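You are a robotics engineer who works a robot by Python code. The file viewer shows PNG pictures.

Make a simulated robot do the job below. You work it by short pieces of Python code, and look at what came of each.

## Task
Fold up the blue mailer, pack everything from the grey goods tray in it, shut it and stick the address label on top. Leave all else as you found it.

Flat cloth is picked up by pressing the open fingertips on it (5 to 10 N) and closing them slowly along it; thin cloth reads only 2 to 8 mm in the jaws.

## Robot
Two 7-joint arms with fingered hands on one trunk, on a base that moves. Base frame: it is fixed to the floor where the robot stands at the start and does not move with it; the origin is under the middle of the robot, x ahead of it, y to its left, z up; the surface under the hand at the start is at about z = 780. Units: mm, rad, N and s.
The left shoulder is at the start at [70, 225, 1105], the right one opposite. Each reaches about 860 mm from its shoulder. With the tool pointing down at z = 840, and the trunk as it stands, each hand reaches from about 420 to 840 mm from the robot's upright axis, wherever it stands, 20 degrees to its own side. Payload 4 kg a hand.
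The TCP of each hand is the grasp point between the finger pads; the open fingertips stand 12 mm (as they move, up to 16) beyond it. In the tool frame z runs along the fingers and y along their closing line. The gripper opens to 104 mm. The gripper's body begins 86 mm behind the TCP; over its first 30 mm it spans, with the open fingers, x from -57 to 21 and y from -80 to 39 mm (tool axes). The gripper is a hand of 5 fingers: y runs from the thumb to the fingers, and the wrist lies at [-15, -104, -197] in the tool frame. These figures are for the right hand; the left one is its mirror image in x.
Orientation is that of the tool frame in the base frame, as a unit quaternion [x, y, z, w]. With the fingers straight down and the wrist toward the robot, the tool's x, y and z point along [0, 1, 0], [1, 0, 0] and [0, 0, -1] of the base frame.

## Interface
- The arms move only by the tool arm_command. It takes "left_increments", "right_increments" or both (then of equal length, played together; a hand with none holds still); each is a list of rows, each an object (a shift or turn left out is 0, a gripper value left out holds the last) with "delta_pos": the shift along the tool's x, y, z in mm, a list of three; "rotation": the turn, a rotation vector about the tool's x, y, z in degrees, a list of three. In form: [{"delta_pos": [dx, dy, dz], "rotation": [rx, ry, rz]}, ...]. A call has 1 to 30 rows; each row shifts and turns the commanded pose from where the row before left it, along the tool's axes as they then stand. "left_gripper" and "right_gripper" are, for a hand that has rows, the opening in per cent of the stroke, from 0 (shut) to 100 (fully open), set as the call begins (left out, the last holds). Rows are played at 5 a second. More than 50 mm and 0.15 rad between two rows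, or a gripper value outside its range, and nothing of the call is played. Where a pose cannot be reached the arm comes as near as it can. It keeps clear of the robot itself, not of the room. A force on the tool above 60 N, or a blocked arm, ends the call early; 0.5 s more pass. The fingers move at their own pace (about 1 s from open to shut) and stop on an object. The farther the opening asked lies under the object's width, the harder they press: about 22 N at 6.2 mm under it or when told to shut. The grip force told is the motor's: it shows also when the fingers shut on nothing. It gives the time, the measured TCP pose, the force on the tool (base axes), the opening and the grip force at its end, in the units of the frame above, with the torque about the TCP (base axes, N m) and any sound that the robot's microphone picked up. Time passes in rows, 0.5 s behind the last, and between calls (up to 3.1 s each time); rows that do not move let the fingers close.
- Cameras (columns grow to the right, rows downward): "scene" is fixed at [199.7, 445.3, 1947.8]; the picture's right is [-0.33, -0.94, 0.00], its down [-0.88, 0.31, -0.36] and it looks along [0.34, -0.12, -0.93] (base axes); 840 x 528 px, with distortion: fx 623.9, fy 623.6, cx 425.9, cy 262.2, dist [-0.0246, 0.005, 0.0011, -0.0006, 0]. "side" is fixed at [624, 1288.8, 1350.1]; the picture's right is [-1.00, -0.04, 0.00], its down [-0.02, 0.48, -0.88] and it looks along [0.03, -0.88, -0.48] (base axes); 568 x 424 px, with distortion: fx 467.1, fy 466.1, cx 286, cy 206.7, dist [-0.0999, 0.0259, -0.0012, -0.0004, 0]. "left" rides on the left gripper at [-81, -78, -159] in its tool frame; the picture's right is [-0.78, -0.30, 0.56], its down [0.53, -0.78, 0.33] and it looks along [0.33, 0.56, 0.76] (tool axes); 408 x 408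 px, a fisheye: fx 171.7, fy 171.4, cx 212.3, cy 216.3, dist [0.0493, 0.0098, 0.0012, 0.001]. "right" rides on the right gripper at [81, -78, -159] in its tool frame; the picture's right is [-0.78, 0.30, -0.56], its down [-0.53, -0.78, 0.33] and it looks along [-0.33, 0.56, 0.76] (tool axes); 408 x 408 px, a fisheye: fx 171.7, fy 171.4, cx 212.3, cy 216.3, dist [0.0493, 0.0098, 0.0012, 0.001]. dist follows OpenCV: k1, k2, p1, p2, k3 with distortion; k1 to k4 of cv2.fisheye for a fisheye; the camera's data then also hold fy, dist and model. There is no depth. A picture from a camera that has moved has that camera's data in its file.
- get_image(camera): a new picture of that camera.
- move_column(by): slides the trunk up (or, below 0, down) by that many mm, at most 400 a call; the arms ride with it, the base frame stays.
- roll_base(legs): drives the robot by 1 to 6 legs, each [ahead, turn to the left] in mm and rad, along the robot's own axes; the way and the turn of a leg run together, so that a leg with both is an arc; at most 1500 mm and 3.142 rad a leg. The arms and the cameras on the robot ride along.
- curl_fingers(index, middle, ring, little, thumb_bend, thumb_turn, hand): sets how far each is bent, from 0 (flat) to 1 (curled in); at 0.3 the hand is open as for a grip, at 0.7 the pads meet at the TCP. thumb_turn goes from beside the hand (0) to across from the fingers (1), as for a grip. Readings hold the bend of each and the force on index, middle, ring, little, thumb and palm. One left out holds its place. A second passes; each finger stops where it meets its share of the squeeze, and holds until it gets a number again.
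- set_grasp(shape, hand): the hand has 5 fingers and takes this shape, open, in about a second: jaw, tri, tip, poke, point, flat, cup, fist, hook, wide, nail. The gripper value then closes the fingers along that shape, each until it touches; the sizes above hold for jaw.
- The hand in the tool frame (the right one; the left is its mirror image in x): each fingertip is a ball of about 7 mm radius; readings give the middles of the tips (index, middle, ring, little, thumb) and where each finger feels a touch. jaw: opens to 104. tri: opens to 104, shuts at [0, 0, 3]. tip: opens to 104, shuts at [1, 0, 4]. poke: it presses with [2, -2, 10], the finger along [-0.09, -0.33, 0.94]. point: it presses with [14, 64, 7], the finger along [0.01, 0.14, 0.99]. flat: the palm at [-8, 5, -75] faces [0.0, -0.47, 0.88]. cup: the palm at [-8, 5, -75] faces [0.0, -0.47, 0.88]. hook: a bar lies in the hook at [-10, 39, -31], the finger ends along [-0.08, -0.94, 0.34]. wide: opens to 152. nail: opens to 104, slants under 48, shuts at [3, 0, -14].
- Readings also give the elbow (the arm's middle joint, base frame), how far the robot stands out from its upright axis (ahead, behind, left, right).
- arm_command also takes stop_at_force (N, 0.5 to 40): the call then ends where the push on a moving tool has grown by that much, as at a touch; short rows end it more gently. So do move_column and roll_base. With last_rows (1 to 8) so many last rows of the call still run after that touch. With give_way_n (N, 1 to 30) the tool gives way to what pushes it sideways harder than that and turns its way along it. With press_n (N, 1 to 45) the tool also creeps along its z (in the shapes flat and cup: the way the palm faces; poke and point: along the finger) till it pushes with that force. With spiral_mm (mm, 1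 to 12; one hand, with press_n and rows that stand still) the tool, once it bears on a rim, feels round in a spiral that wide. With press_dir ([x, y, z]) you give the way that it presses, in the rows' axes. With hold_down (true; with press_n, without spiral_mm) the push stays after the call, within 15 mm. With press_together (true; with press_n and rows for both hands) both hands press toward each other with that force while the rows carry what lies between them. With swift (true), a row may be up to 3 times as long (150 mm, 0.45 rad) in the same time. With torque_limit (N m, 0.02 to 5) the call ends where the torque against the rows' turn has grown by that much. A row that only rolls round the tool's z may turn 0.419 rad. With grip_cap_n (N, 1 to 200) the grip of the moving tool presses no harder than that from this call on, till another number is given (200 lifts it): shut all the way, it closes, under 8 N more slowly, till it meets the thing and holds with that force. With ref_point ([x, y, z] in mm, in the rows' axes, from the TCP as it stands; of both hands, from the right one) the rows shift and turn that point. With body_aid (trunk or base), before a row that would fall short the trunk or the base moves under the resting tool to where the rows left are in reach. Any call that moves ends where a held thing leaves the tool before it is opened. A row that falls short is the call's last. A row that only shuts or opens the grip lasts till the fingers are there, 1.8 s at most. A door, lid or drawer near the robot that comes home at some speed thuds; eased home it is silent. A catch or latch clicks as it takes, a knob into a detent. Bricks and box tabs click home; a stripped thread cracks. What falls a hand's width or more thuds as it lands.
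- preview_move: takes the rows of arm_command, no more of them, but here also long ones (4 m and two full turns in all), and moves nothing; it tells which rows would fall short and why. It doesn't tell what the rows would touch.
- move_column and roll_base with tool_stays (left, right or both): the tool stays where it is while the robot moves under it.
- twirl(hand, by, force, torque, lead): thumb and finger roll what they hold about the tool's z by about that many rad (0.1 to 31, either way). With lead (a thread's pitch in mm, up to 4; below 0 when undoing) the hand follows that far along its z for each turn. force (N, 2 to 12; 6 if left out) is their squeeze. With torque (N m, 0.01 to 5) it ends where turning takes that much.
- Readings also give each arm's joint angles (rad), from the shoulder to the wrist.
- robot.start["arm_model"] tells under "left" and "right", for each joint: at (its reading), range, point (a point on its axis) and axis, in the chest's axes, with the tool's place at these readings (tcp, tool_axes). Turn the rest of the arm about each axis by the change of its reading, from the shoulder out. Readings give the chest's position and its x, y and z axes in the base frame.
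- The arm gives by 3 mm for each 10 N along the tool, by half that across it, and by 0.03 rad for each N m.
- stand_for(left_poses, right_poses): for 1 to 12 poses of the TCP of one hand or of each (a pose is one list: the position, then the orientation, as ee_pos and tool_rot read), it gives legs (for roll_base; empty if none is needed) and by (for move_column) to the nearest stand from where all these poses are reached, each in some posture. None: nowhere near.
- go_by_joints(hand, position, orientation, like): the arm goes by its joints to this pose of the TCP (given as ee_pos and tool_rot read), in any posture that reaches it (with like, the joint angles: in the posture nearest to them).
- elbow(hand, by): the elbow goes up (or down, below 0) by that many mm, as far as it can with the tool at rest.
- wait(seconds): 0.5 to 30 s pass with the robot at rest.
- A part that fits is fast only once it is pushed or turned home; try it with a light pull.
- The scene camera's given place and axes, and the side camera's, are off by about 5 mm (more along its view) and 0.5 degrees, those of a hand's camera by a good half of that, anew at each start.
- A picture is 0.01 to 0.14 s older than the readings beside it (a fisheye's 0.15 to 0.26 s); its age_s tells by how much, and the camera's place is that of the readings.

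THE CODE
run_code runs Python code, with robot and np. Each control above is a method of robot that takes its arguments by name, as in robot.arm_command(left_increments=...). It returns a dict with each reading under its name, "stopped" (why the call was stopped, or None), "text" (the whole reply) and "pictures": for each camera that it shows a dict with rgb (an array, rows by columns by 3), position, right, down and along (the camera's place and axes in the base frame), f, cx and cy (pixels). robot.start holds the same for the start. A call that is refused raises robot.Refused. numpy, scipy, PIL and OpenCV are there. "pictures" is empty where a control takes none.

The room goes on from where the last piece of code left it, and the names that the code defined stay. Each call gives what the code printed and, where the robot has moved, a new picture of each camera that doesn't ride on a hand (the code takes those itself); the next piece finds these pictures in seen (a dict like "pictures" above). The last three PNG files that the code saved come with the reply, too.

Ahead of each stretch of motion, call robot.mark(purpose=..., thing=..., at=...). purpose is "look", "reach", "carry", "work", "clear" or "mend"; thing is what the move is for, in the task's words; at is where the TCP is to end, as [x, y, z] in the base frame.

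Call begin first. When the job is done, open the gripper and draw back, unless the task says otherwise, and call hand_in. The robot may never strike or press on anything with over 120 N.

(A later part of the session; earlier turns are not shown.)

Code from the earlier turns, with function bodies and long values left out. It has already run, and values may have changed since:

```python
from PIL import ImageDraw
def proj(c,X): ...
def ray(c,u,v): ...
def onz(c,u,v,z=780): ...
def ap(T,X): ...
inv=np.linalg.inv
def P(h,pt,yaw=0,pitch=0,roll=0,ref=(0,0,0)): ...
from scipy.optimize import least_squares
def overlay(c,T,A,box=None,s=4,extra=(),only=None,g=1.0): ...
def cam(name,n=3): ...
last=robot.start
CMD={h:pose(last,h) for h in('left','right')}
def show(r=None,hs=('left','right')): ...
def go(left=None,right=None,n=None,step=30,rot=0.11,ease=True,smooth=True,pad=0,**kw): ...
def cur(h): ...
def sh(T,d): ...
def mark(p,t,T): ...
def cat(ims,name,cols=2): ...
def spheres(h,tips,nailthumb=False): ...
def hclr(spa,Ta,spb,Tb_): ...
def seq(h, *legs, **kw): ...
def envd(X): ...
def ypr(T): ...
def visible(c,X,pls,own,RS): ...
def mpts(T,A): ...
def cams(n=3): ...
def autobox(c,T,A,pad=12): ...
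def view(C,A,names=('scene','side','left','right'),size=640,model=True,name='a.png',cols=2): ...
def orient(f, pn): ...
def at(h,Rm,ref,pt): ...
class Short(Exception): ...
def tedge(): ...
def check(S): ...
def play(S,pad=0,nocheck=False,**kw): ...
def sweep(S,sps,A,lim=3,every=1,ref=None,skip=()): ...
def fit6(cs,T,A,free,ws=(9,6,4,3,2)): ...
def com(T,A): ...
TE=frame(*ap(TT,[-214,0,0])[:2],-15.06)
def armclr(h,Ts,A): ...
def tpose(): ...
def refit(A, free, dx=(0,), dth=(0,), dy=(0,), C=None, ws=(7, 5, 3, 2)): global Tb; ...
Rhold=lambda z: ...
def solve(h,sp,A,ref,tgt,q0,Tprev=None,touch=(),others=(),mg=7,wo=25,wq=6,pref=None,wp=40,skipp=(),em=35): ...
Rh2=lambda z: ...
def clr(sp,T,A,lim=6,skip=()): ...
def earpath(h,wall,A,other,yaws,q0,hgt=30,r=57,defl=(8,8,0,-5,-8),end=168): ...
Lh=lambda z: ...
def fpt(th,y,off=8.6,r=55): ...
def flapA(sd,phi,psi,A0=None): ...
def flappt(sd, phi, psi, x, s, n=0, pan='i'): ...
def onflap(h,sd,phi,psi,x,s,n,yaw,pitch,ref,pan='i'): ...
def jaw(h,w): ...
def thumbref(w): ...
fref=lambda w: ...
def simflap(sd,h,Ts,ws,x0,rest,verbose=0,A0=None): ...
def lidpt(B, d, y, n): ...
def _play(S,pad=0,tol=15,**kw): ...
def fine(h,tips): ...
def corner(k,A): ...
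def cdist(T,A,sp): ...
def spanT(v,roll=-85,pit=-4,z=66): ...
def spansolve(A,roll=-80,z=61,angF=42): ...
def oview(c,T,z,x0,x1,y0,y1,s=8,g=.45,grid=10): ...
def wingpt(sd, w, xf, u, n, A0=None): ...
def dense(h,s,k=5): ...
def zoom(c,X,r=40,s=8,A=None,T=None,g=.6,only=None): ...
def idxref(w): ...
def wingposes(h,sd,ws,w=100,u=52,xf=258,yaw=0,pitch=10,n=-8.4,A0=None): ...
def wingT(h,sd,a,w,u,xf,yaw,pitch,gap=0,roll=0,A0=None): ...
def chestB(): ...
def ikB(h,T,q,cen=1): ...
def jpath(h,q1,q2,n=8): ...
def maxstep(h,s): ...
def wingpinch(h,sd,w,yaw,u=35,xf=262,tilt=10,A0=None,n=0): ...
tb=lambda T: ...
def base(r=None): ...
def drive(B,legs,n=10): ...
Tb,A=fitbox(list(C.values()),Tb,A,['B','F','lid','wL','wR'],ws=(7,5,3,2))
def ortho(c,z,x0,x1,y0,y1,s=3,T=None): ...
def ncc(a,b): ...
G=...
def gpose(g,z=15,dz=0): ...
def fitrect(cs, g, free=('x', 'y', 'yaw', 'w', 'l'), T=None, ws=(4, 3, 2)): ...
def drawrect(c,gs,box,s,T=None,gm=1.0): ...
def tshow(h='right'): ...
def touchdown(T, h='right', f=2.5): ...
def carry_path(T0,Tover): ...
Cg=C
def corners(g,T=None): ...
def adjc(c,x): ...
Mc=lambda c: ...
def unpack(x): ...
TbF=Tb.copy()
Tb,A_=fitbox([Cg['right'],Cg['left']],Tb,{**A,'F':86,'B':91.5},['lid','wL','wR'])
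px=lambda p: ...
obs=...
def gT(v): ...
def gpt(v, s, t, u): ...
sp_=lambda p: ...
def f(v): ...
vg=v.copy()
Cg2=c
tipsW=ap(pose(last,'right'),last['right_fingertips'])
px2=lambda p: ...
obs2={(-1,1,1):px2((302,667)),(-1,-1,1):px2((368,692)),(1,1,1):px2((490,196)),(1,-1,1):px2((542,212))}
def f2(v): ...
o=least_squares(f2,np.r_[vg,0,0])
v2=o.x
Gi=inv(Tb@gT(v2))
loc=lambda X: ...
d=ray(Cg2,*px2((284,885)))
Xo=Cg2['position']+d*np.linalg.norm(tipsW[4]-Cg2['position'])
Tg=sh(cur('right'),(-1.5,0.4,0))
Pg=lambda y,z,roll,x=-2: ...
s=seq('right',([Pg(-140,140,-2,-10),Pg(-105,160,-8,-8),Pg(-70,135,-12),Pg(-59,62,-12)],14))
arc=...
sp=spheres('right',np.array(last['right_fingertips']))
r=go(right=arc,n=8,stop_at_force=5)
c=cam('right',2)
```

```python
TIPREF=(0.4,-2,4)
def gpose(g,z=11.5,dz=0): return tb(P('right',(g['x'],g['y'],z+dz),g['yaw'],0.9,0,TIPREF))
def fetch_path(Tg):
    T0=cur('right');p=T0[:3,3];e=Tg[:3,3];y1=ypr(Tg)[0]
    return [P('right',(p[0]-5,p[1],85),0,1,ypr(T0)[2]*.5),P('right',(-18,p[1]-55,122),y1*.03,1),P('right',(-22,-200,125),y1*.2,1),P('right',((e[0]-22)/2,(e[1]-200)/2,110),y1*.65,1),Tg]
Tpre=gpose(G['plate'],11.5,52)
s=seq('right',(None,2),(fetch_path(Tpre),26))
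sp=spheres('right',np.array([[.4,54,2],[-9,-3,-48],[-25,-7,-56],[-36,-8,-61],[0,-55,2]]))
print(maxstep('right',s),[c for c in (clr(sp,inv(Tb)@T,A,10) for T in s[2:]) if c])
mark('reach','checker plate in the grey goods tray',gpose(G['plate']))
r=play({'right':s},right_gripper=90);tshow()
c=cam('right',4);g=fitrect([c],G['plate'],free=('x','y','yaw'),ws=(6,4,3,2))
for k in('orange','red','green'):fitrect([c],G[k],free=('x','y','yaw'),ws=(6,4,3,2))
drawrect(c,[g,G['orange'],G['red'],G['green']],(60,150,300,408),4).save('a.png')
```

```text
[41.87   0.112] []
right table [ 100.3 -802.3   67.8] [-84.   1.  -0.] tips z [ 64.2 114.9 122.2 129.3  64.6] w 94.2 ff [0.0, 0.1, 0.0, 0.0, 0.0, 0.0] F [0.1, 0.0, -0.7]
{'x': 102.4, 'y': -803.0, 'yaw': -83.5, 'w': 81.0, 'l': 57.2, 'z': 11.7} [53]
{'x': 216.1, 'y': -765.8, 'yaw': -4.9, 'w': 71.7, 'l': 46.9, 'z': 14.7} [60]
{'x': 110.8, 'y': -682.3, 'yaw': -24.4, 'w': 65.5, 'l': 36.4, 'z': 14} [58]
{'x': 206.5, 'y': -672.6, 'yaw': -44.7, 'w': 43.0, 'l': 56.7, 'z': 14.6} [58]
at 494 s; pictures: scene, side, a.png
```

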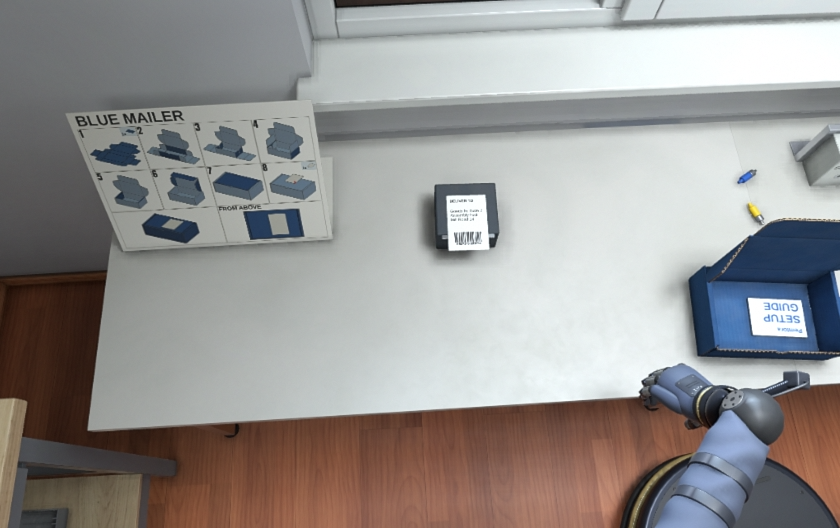

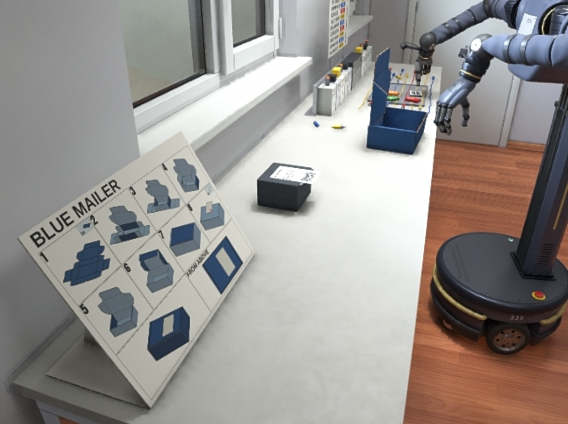

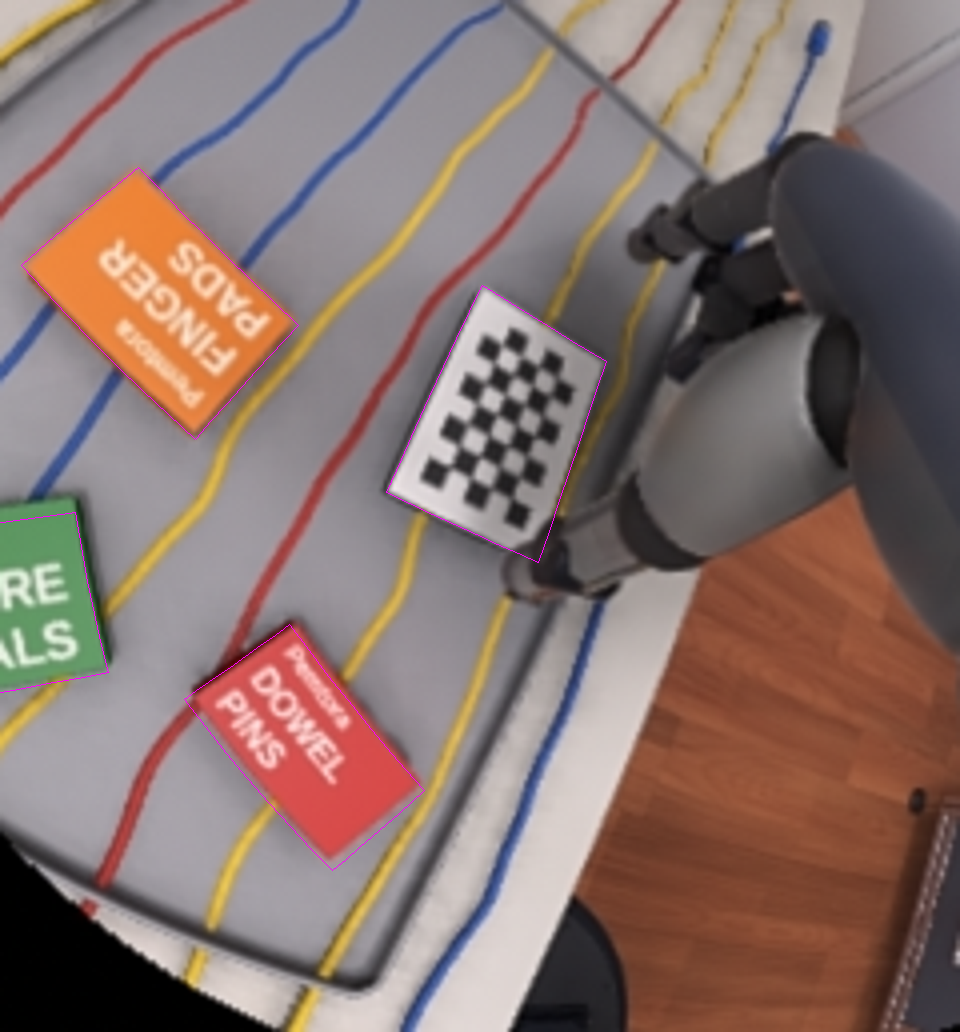

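```python
G['plate'].update(x=101.5,y=-803,yaw=-83.7)
def grab(g,name,cap=7,f=4):
    Tg=gpose(g);mark('reach',name,Tg)
    go(right=[sh(Tg,(0,0,24)),sh(Tg,(0,0,2.5))],n=6)
    go(right=[cur('right')],n=2,press_n=f);tshow()
    go(right=[cur('right')],n=6,press_n=f,right_gripper=0,grip_cap_n=cap);tshow();print(last['right_fingertips'][0],last['right_fingertips'][4])
    T0=cur('right');go(right=[sh(T0,(0,0,24))],n=3,ease=False);tshow()
grab(G['plate'],'checker plate')
c=cam('right',1);overlay(c,Tb,None,(110,180,280,350),5).save('a.png')
```

```text
| left_mean force: [0.09, -0.26, 0.35]
  | right_mean force: [0.48, -0.13, 0.08]
  | right_touch: [-, -, -, -, [0.1, -54.9, 10.2]]
right table [ 101.2 -803.    14.6] [-84.   1.  -0.] tips z [11.1 61.7 69.  76.1 11.3] w 94.2 ff [0.1, 0.1, 0.1, 0.1, 0.3, 0.0] F [-0.6, -0.3, 0.5]
  | left_mean force: [0.1, 0.34, 0.25]
  | right_mean force: [0.01, 0.48, 4.22]
  | right_touch: [[0.2, 41.0, 4.1], -, -, -, [1.1, -44.2, 5.8]]
right table [ 101.5 -802.8   14.9] [-84.   1.   0.] tips z [11.2 73.3 79.9 84.9 11.5] w 77.1 ff [6.3, 0.1, 0.1, 0.1, 10.3, 0.0] F [0.2, 0.4, 4.9]
[0.1, 45.2, 4.3] [-0.2, -44.9, 2.8]
  | right_touch: [[-0.4, 41.0, 4.5], -, -, -, [-0.4, -38.9, 3.1]]
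right table [ 101.8 -802.7   36.7] [-84.   1.   0.] tips z [ 33.   95.8 101.5 106.7  33.3] w 76.6 ff [6.6, 0.1, 0.0, 0.1, 6.6, 0.1] F [0.0, 0.4, -0.4]
at 500 s; pictures: scene, side, a.png
```

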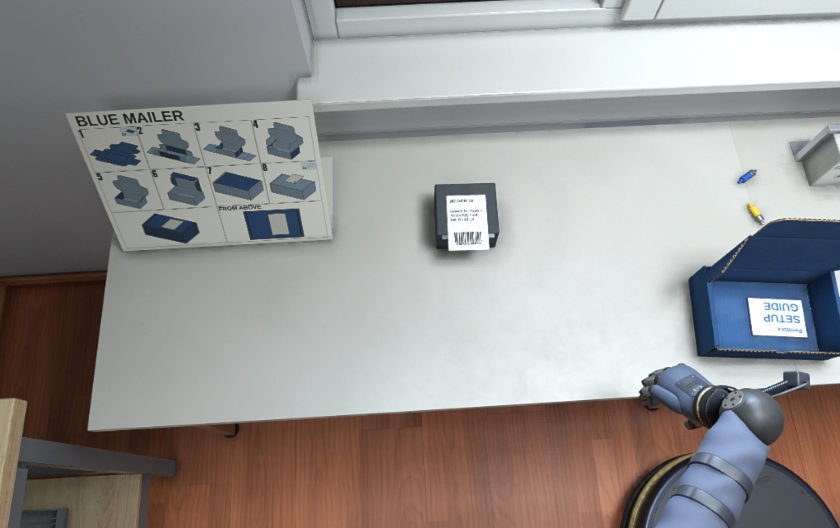

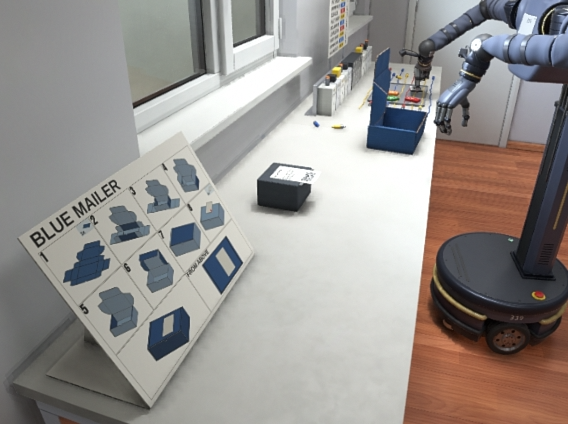

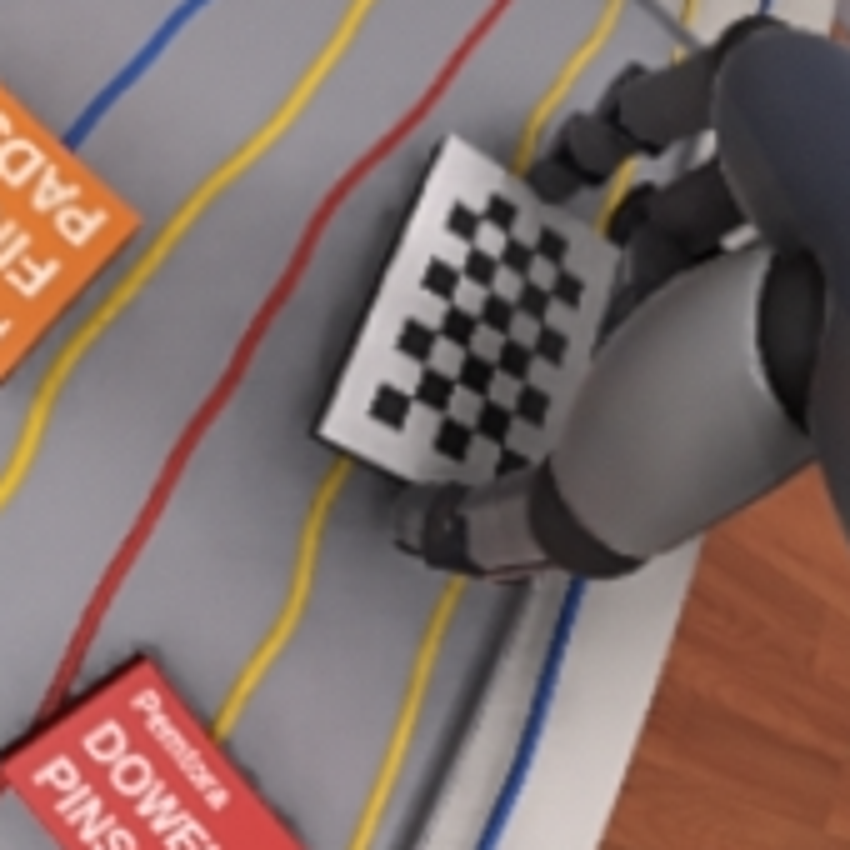

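```python
gb=fitrect([cam('scene',3)],dict(x=2,y=-36,yaw=0,w=75,l=106,z=10),free=('x','y','yaw'),T=TbF,ws=(8,5,3))
def put_path(x,y,z):
    T0=cur('right');p=T0[:3,3];y0=ypr(T0)[0];Q=lambda x,y,z,yaw:P('right',(x,y,z),yaw,.9,0,TIPREF)
    return [Q(p[0]*.9,p[1]+40,68,y0*.92),Q(p[0]*.4-6,(p[1]-180)/2,105,y0*.5),Q(-10,-185,125,y0*.1),Q(-6,(y-185)/2+15,122,0),Q(x-2,y-4,85,0),Q(x,y,z+10,0)]
def put(name,x,y,z,n=27):
    W=put_path(x,y,z);s=seq('right',(W,n));sp=spheres('right',np.array(last['right_fingertips']))
    print(maxstep('right',s),[c for c in (clr(sp,inv(Tb)@T,A,9) for T in s) if c],min(hclr(sp,T,jaw('left',38),CMD['left'])[0] for T in s[-10:]))
    mark('carry',name+' into the blue mailer',sh(W[-1],(0,0,-10)))
    play({'right':s});show(hs=['right'])
    go(right=[sh(W[-1],(0,0,-13))],n=4,ease=False,stop_at_force=1.5);show(hs=['right'])
put('checker plate',-2,58,9.8,n=29)
c=cam('right',1);overlay(c,Tb,A,(20,100,320,400),3).save('a.png')
```

```text
{'x': 2.0, 'y': -39.7, 'yaw': -0.9, 'w': 75, 'l': 106, 'z': 10} [60]
[42.215  0.104] [] 63
STOPPED: stopped in row 29 (right hand): the held thing left the tool; the commanded pose is now the measured one
left t 506.4 tcp [-200.6  225.5  149.4] F [-0.3 -0.6  0.7] w 38.6 ff [0.0, 0.1, 0.0, 0.2, 0.0, 0.0] err [1.721 0.004]
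   idx [-176.3  231.5  136.8] mid [-184.6  246.7  136.7] thumb [-225.1  211.7  155.3] q [ 1.49  1.48 -1.68  2.38  1.12 -1.3   1.18]
right t 506.4 tcp [-2.2 55.5 23.6] F [-1.2  0.4  0.3] w 40.7 ff [0.1, 0.0, 0.0, 0.1, 0.1, 0.0] err [0. 0.]
   idx [26.7 56.  19. ] mid [-6.8 46.5 70.1] thumb [-30.1  55.3  20.2] q [ 1.09 -0.04 -1.65  1.41  0.46 -1.6   1.81]
Traceback (most recent call last):
  File "code202", line 11, in <module>
    put('checker plate',-2,58,9.8,n=29)
    ~~~^^^^^^^^^^^^^^^^^^^^^^^^^^^^^^^^
  File "code202", line 9, in put
    play({'right':s});show(hs=['right'])
    ~~~~^^^^^^^^^^^^^
  File "code44", line 11, in play
    return _play(S,pad,**kw)
  File "code98", line 13, in _play
    if reach or off or(r['stopped'] and 'stop_at_force' not in kw):show(r);raise Short(r['stopped'] or 'fell short')
                                                                           ^^^^^^^^^^^^^^^^^^^^^^^^^^^^^^^^^^^^^^^^^
Short: stopped in row 29 (right hand): the held thing left the tool; the commanded pose is now the measured one
at 507 s; pictures: scene, side
```

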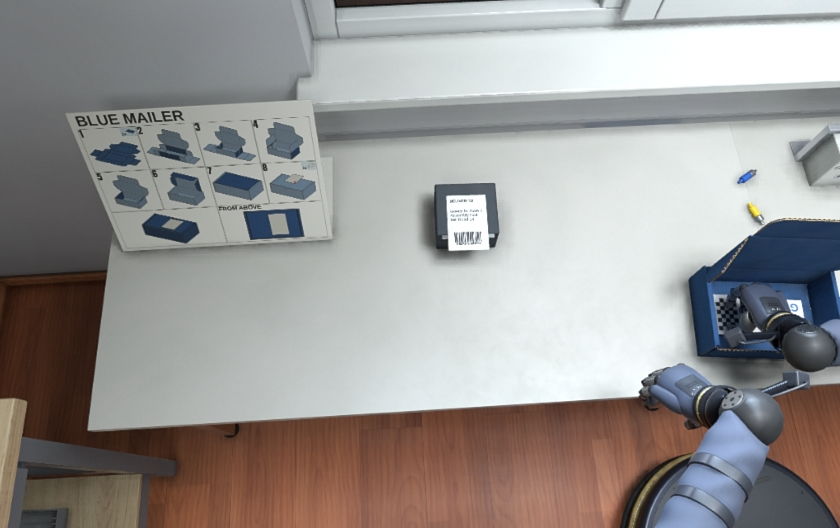

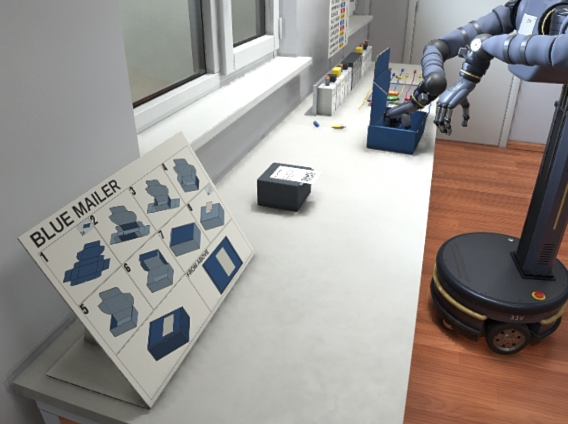

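```python
C=cams(3);print(last['text'][-300:])
gp=fitrect([C['right']],dict(x=0,y=62,yaw=0,w=81,l=57,z=10),free=('x','y','yaw'),T=Tb,ws=(10,6,3))
cat([drawrect(C['right'],[gp],(60,130,300,370),3.6,T=Tb),overlay(C['scene'],Tb,None,(680,240,840,380),5.4,g=.8)],'a.png',2)
```

```text
204.1, -262.1, -0.102]
stands out: [560.0, 270.0, 620.0, 308.0]
chest position: [-206.7, -259.1, 1198.7]
chest axes: [[0.9945, -0.1051, -0.0001], [0.1051, 0.9945, -0.0003], [0.0002, 0.0002, 1.0]]
stopped in row 29 (right hand): the held thing left the tool; the commanded pose is now the measured one
{'x': 6.7, 'y': 56.8, 'yaw': 0.7, 'w': 81, 'l': 57, 'z': 10} [29]
at 507 s; pictures: a.png
```

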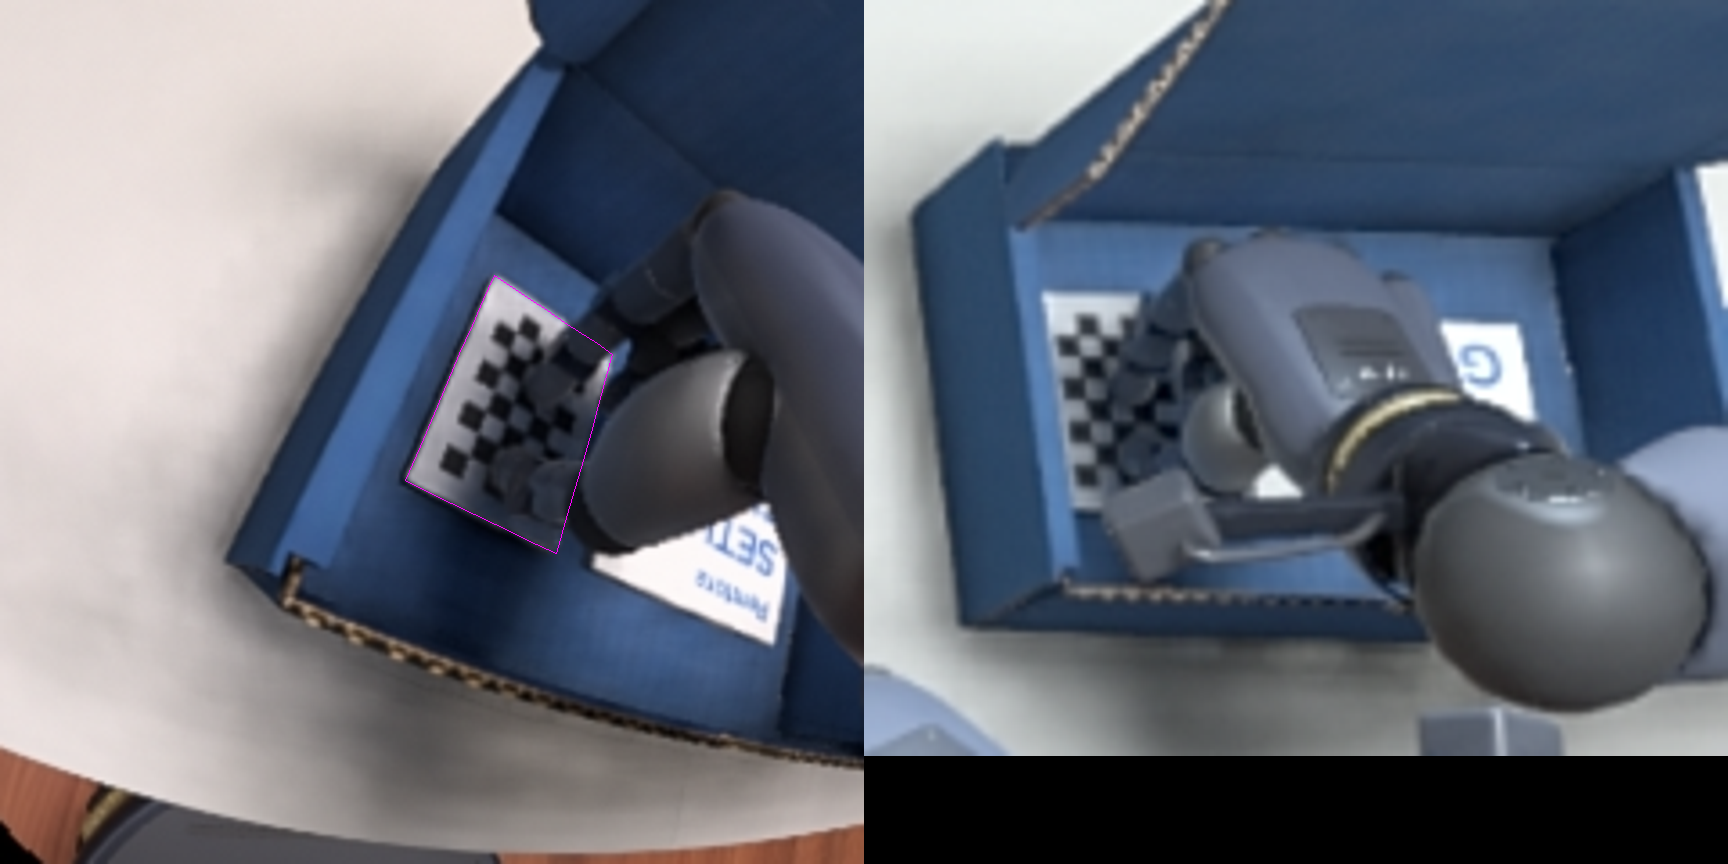

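```python
def fetch(k,name,pct,n=22):
    Tpre=gpose(G[k],11.5,48);s=seq('right',(None,1),(fetch_path(Tpre),n))
    print(maxstep('right',s),[c for c in (clr(sp,inv(Tb)@T,A,8) for T in s[2:]) if c])
    mark('reach',name+' in the grey goods tray',gpose(G[k]))
    play({'right':s},right_gripper=pct);tshow()
    c=cam('right',4);g=fitrect([c],G[k],free=('x','y','yaw'),ws=(6,4,3,2));return c,g
def drawbox(c,g,z0,box,s):
    im=drawrect(c,[g],box,s);D=ImageDraw.Draw(im)
    for X,Y in zip(corners(g),corners({**g,'z':z0})):
        u,v=(proj(c,Y)+.5-box[:2])*s;D.ellipse([u-2,v-2,u+2,v+2],outline='yellow')
    return im
G['red'].update(x=110,y=-681,w=64,l=36,z=14);G['green'].update(x=204,y=-669);G['orange'].update(x=216,y=-766)
c,g=fetch('red','red dowel pins carton',74,n=23)
cat([drawbox(c,g,4.3,(90,200,230,340),6),overlay(c,Tb,None,(90,200,230,340),6)],'a.png',2)
```

```text
[4.5292e+01 3.6000e-02] []
right table [ 112.2 -681.6   64.6] [-24.   1.   0.] tips z [ 61.5 111.1 119.1 126.   61.3] w 76.6 ff [0.2, 0.1, 0.0, 0.0, 0.0, 0.0] F [-0.7, -0.2, 0.4]
{'x': 112.4, 'y': -683.3, 'yaw': -24.3, 'w': 64, 'l': 36, 'z': 14} [52]
at 513 s; pictures: scene, side, a.png
```

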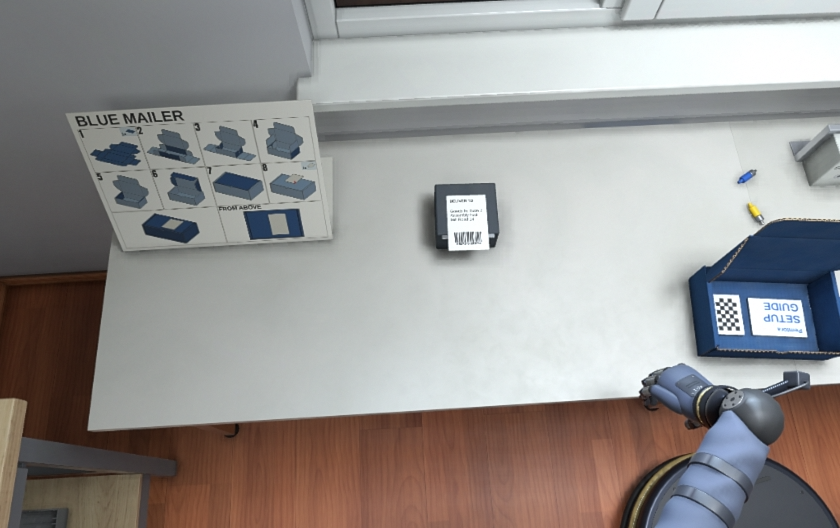

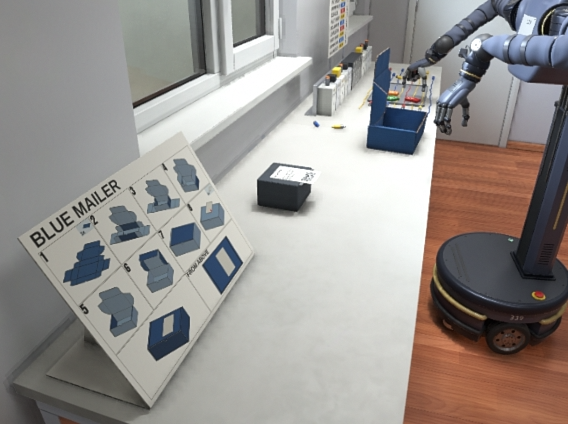

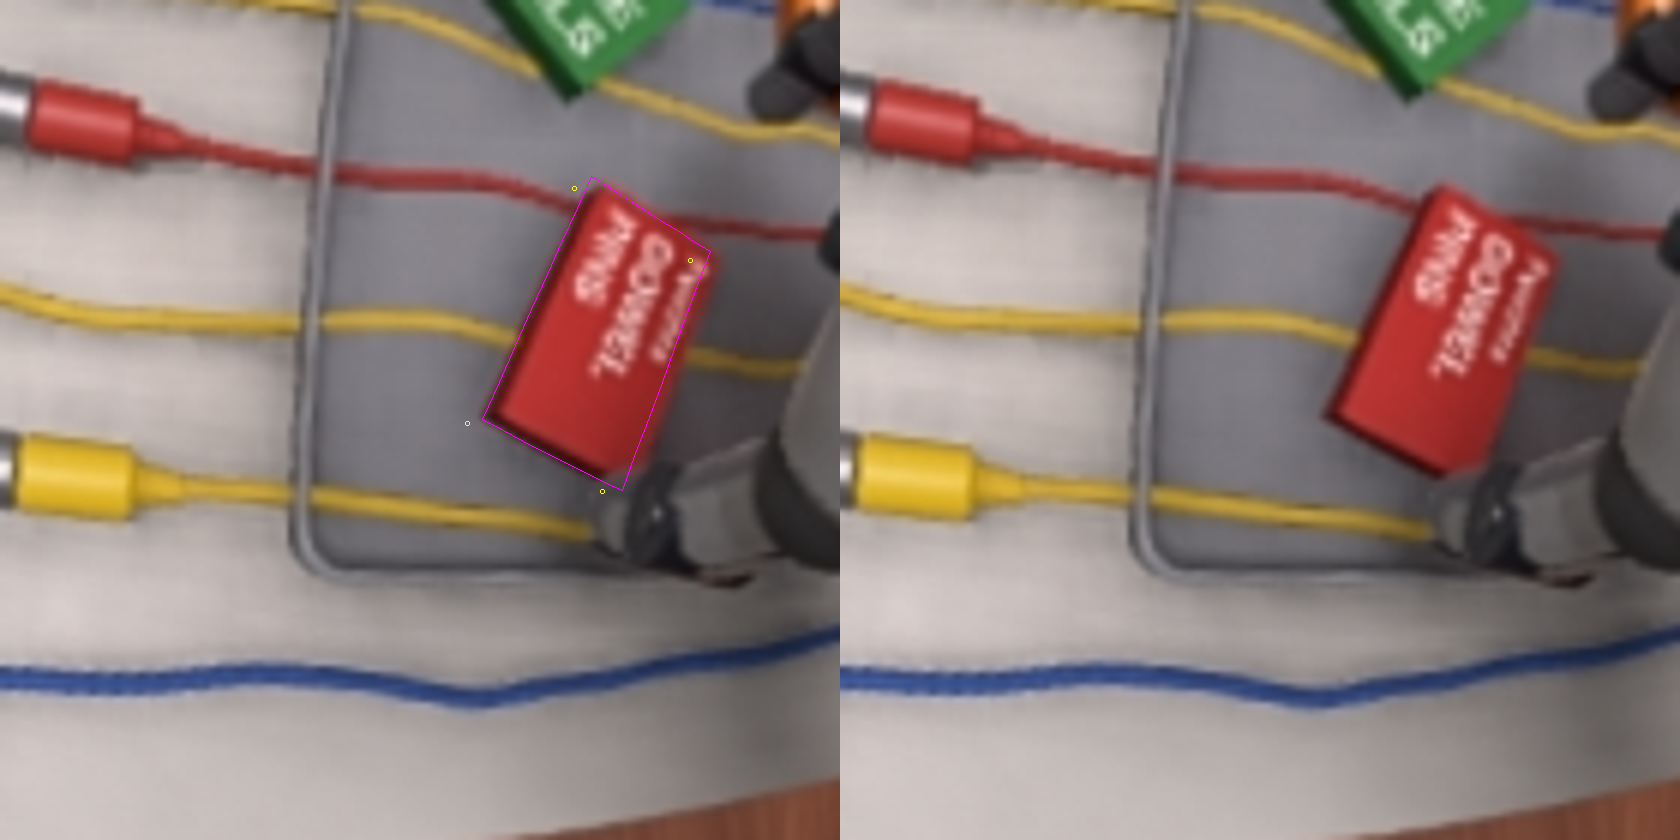

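```python
X=np.array([ap(inv(TE),onz(c,*(np.array(p)/6+(90,200)-.5),794.3)) for p in((605,183),(720,255),(505,412))]);ctr=(X[1]+X[2])/2;print(X.round(1),ctr)
G['red'].update(x=ctr[0]-.7,y=ctr[1]+.5,yaw=-24.2)
grab(G['red'],'red dowel pins carton',cap=7)
tch=last['right_touch'];tp=last['right_fingertips']
ok=min(last['right_finger forces'][0],last['right_finger forces'][4])>4
print(ok,tch[0][2]-tp[0][2],tch[4][2]-tp[4][2])
if ok:
    put('red dowel pins carton',0,-8,17,n=20)
c=cam('right',1);overlay(c,Tb,None,(20,100,320,400),3).save('a.png')
```

```text
[[ 147.8 -683.5   14.3]
 [ 133.4 -715.5   14.3]
 [  92.5 -658.7   14.3]] [ 112.93511881 -687.08945231   14.3       ]
  | left_mean force: [-0.28, 0.11, -0.23]
  | right_mean force: [-0.15, 0.09, 0.19]
  | right_touch: [-, -, -, -, [2.8, -51.2, 9.9]]
right table [ 115.2 -686.9   14.6] [-24.   1.   0.] tips z [11.5 61.1 69.1 76.  11.3] w 76.8 ff [0.0, 0.0, 0.0, 0.0, 1.7, 0.0] F [-0.7, 0.8, 1.5]
  | left_mean force: [0.01, 0.07, -0.05]
  | right_mean force: [-0.8, 0.26, 3.75]
  | right_touch: [[-0.5, 28.2, 3.6], -, -, -, [1.1, -36.8, 5.7]]
right table [ 115.5 -687.5   15.4] [-24.   1.   0.] tips z [12.1 73.4 79.7 85.7 12.1] w 55.9 ff [6.3, 0.0, 0.0, 0.0, 9.1, 0.1] F [-1.0, 0.3, 3.4]
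[-0.1, 33.5, 3.7] [0.9, -38.6, 2.8]
  | right_touch: [[0.0, 27.3, 4.1], -, -, -, [0.1, -33.7, 3.5]]
right table [ 116.3 -686.4   38.3] [-24.   1.  -0.] tips z [ 35.1  96.4 104.1 108.8  34.9] w 55.9 ff [6.5, 0.1, 0.0, 0.0, 6.6, 0.1] F [0.1, 0.3, 0.2]
True 0.39999999999999947 0.7000000000000002
[4.6951e+01 3.5000e-02] [] 87
  | right_touch: [[-0.4, 28.9, 5.4], -, -, -, [0.2, -33.4, 2.7]]
right t 523.9 tcp [-0.2 -7.4 28. ] F [-0.4  0.3 -0.3] w 55.5 ff [6.8, 0.0, 0.0, 0.0, 6.8, 0.0] err [3.815 0.005]
   idx [33.4 -7.5 25. ] mid [ -4.7 -16.   86. ] thumb [-38.7  -6.6  24.4] q [ 1.02  0.16 -1.59  1.65  0.37 -1.66  1.78]
  | right_touch: [[0.6, 28.2, 4.4], -, -, -, [-0.4, -32.9, 3.0]]
STOPPED: stopped in row 4 (right hand): the force on the tool changed by as much as was asked; the commanded pose now lies on the row's line, as far along as the tool got
right t 525.1 tcp [-0.2 -6.2 22. ] F [ 0.9 -0.6 -0.1] w 55.9 ff [6.8, 0.0, 0.0, 0.0, 6.6, 0.0] err [0. 0.]
   idx [33.3 -6.2 19. ] mid [ -4.8 -14.9  80. ] thumb [-38.8  -5.3  18.4] q [ 1.01  0.15 -1.59  1.63  0.36 -1.65  1.78]
at 525 s; pictures: scene, side, a.png
```

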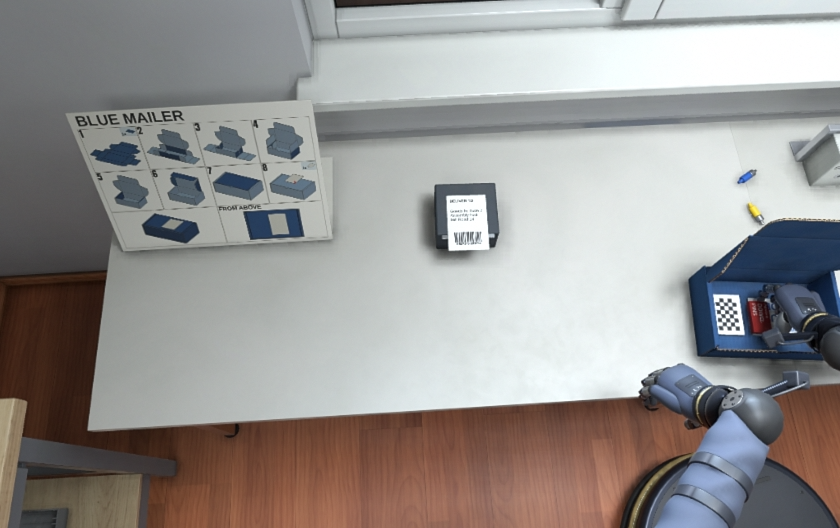

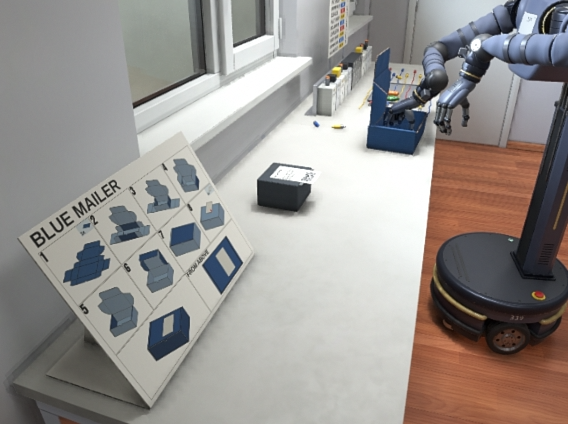

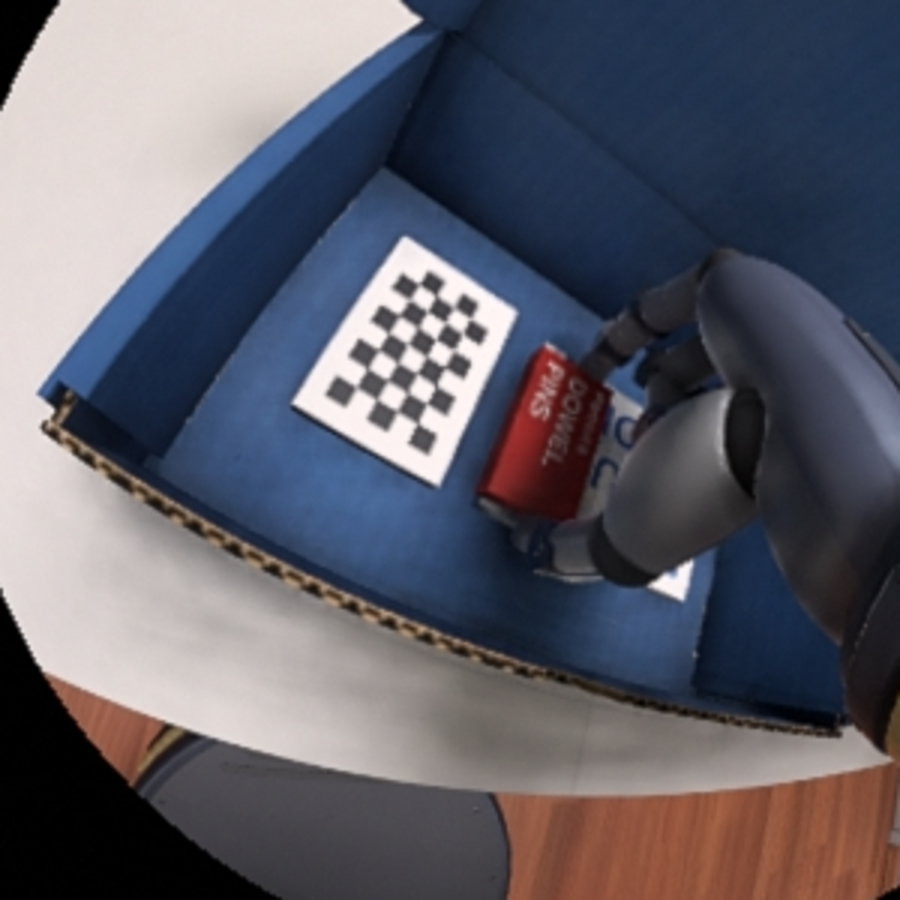

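```python
def fetch(k,name,pct,n=22,w=2):
    Tpre=gpose(G[k],11.5,48);s=seq('right',(None,w),(fetch_path(Tpre),n))
    print(maxstep('right',s),[c for c in (clr(sp,inv(Tb)@T,A,8) for T in s[2:]) if c])
    mark('reach',name+' in the grey goods tray',gpose(G[k]))
    play({'right':s},right_gripper=pct);tshow()
    c=cam('right',4);g=fitrect([c],G[k],free=('x','y','yaw'),ws=(6,4,3,2));return c,g
G['green'].update(x=206,y=-672)
c,g=fetch('green','green spare seals carton',63,n=24)
cat([drawbox(c,g,4.3,(90,200,230,340),6),overlay(c,Tb,None,(90,200,230,340),6)],'a.png',2)
```

```text
[39.796  0.071] []
right table [ 207.4 -674.5   65.8] [-45.   1.  -0.] tips z [ 62.3 113.8 121.  128.1  61.2] w 66.0 ff [0.0, 0.1, 0.1, 0.0, 0.0, 0.1] F [0.0, -0.5, -0.2]
{'x': 205.9, 'y': -669.6, 'yaw': -46.8, 'w': 43.0, 'l': 56.7, 'z': 14.6} [42]
at 531 s; pictures: scene, side, a.png
```

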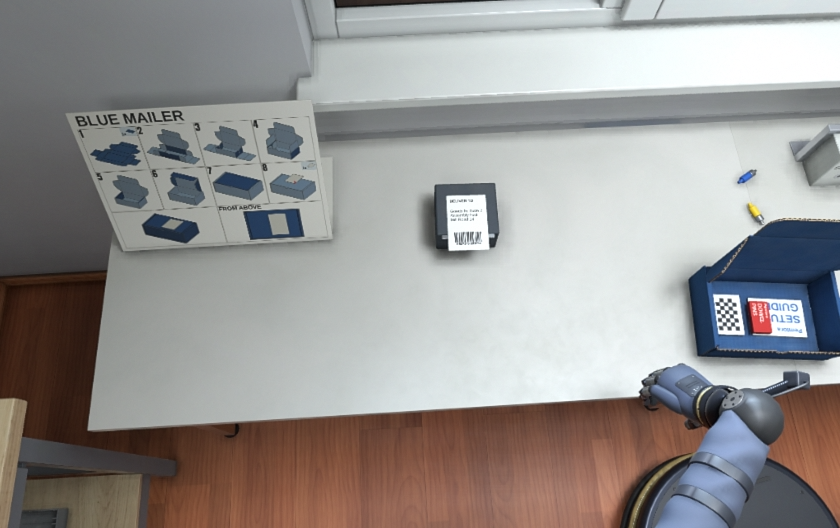

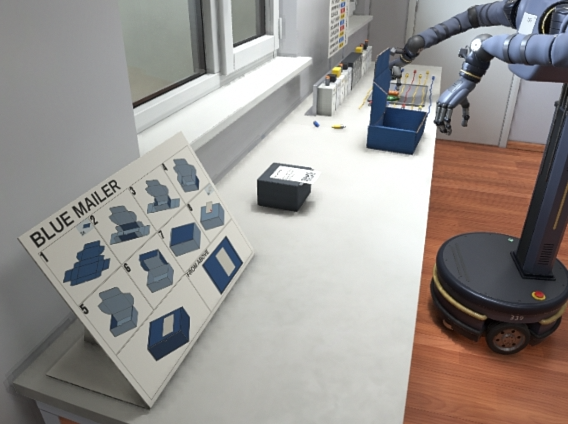

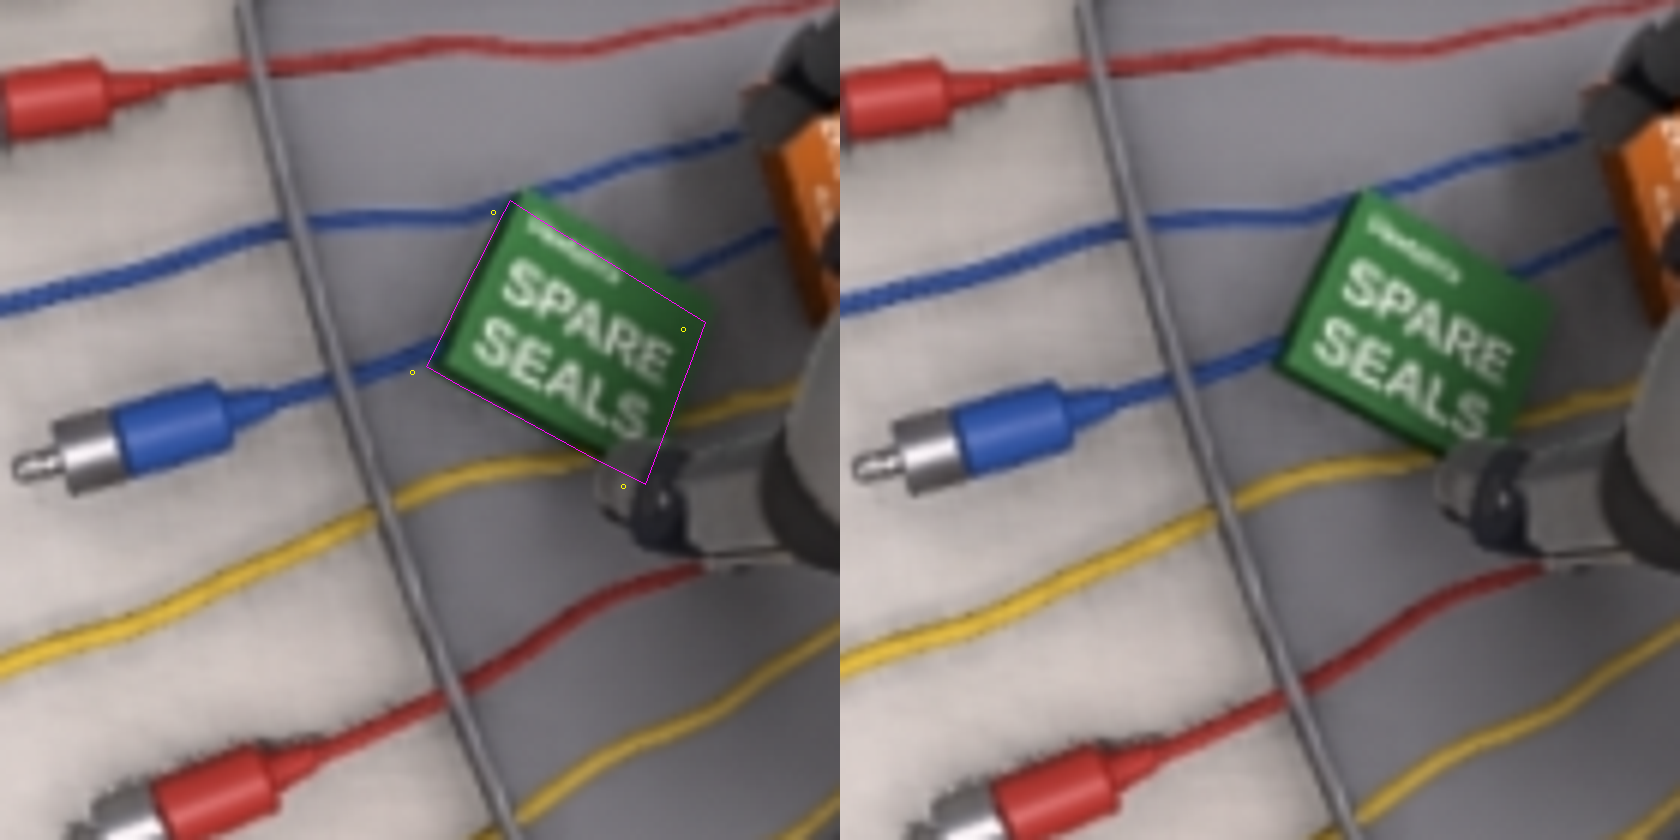

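```python
X=np.array([ap(inv(TE),onz(c,*(np.array(p)/6+(90,200)-.5),794.5)) for p in((528,186),(720,305),(447,362))]);ctr=(X[1]+X[2])/2;print(X.round(1),ctr)
G['green'].update(x=ctr[0]-1.5,y=ctr[1]+.5,yaw=-46)
grab(G['green'],'green spare seals carton',cap=7)
ok=min(last['right_finger forces'][0],last['right_finger forces'][4])>4
if ok:
    put('green spare seals carton',3,56,17,n=24)
c=cam('right',1);overlay(c,Tb,None,(20,100,320,400),3).save('a.png')
```

```text
[[ 243.5 -671.5   14.5]
 [ 202.6 -710.5   14.5]
 [ 211.4 -639.2   14.5]] [ 207.01074451 -674.84164753   14.5       ]
  | left_mean force: [0.23, 0.06, -0.02]
  | right_mean force: [0.25, 0.02, 0.13]
right table [ 207.3 -679.5   16.6] [-46.   1.  -0.] tips z [13.  64.7 71.8 79.  12.1] w 66.0 ff [0.1, 0.1, 0.0, 0.1, 0.1, 0.2] F [0.6, 0.2, 0.9]
  | left_mean force: [0.09, 0.07, -0.05]
  | right_mean force: [-0.62, 0.14, 4.13]
  | right_touch: [[-0.1, 21.1, 3.9], -, -, -, [1.2, -28.8, 6.1]]
right table [ 207.7 -677.    15.1] [-46.   1.   0.] tips z [11.6 71.8 80.4 84.1 11.9] w 40.4 ff [6.4, 0.0, 0.1, 0.0, 10.0, 0.0] F [-0.2, -0.1, 3.2]
[0.0, 25.4, 3.9] [0.8, -30.3, 2.8]
  | right_touch: [[0.2, 21.1, 4.4], -, -, -, [0.5, -25.5, 3.1]]
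right table [ 206.9 -677.9   38.7] [-46.   1.  -0.] tips z [ 35.3  95.4 103.4 108.9  35.3] w 40.0 ff [6.6, 0.0, 0.0, 0.1, 6.7, 0.0] F [0.6, 0.1, 1.0]
[43.323  0.069] [] 67
  | right_touch: [[-0.6, 20.9, 3.8], -, -, -, [1.6, -24.1, 3.9]]
right t 542.6 tcp [ 4.2 56.5 27.6] F [ 0.1 -0.1  0. ] w 41.7 ff [6.6, 0.0, 0.1, 0.1, 6.5, 0.0] err [3.625 0.009]
   idx [29.7 56.5 24. ] mid [ 0.7 48.2 84.4] thumb [-26.6  57.5  24.4] q [ 1.02 -0.04 -1.55  1.4   0.37 -1.62  1.71]
  | right_touch: [[0.8, 20.8, 4.0], -, -, -, [0.8, -23.8, 3.3]]
STOPPED: stopped in row 4 (right hand): the force on the tool changed by as much as was asked; the commanded pose now lies on the row's line, as far along as the tool got
right t 543.8 tcp [ 2.9 54.1 22.9] F [ 0.1 -0.8  1.8] w 41.7 ff [6.8, 0.1, 0.0, 0.1, 6.7, 0.1] err [0. 0.]
   idx [28.4 54.  19.2] mid [-0.4 45.7 79.7] thumb [-27.2  55.1  20.7] q [ 1.03 -0.04 -1.57  1.39  0.38 -1.61  1.73]
at 544 s; pictures: scene, side, a.png
```

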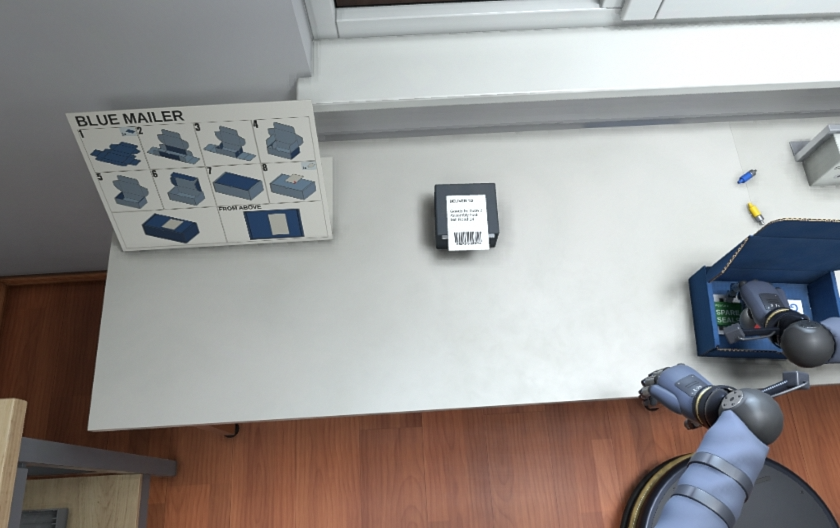

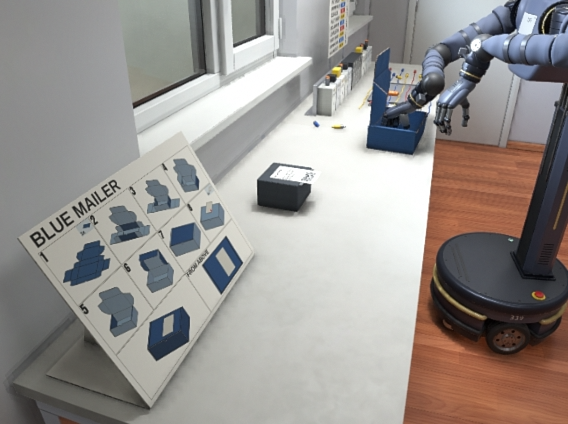

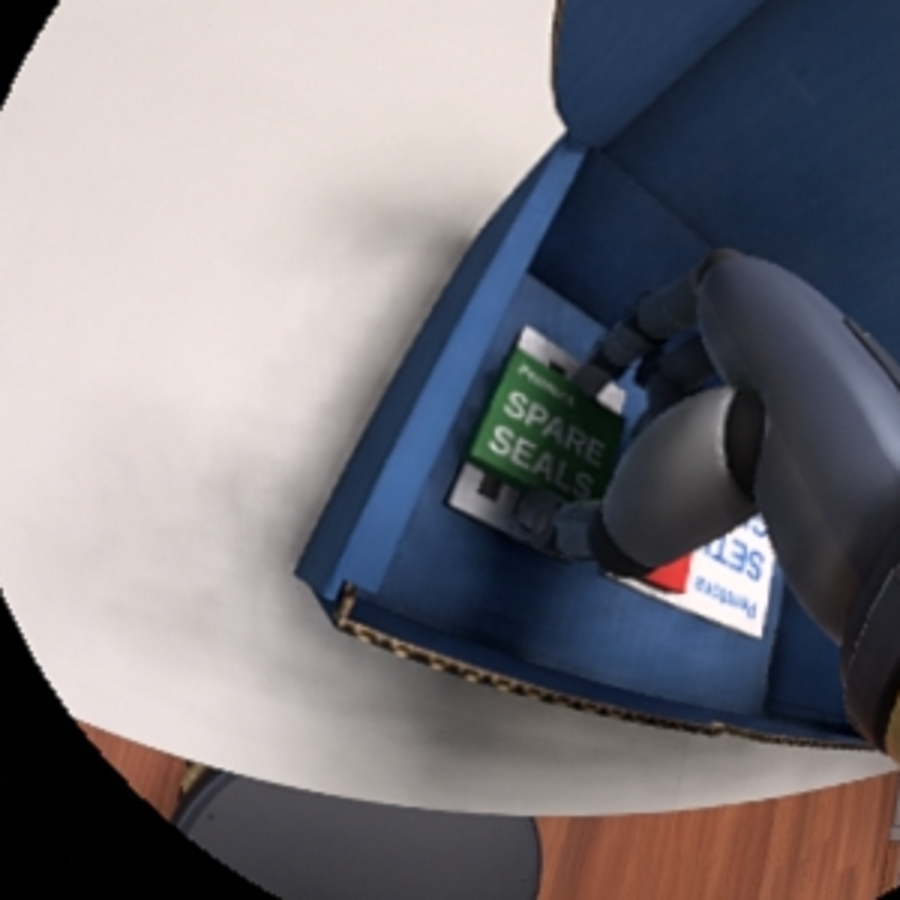

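```python
G['orange'].update(x=217,y=-769,yaw=-5.5)
c,g=fetch('orange','orange finger pads carton',81,n=28)
cat([drawbox(c,g,4.3,(90,200,230,340),6),overlay(c,Tb,None,(0,60,340,400),2.45)],'a.png',2)
```

```text
[4.2613e+01 3.0000e-03] []
right table [ 221.6 -768.4   62.1] [-5.  1.  0.] tips z [ 58.8 109.3 116.3 123.4  57.3] w 82.8 ff [0.1, 0.1, 0.1, 0.1, 0.1, 0.1] F [-0.1, 0.4, 0.5]
{'x': 218.2, 'y': -768.1, 'yaw': -4.2, 'w': 71.7, 'l': 46.9, 'z': 14.7} [48]
at 551 s; pictures: scene, side, a.png
```

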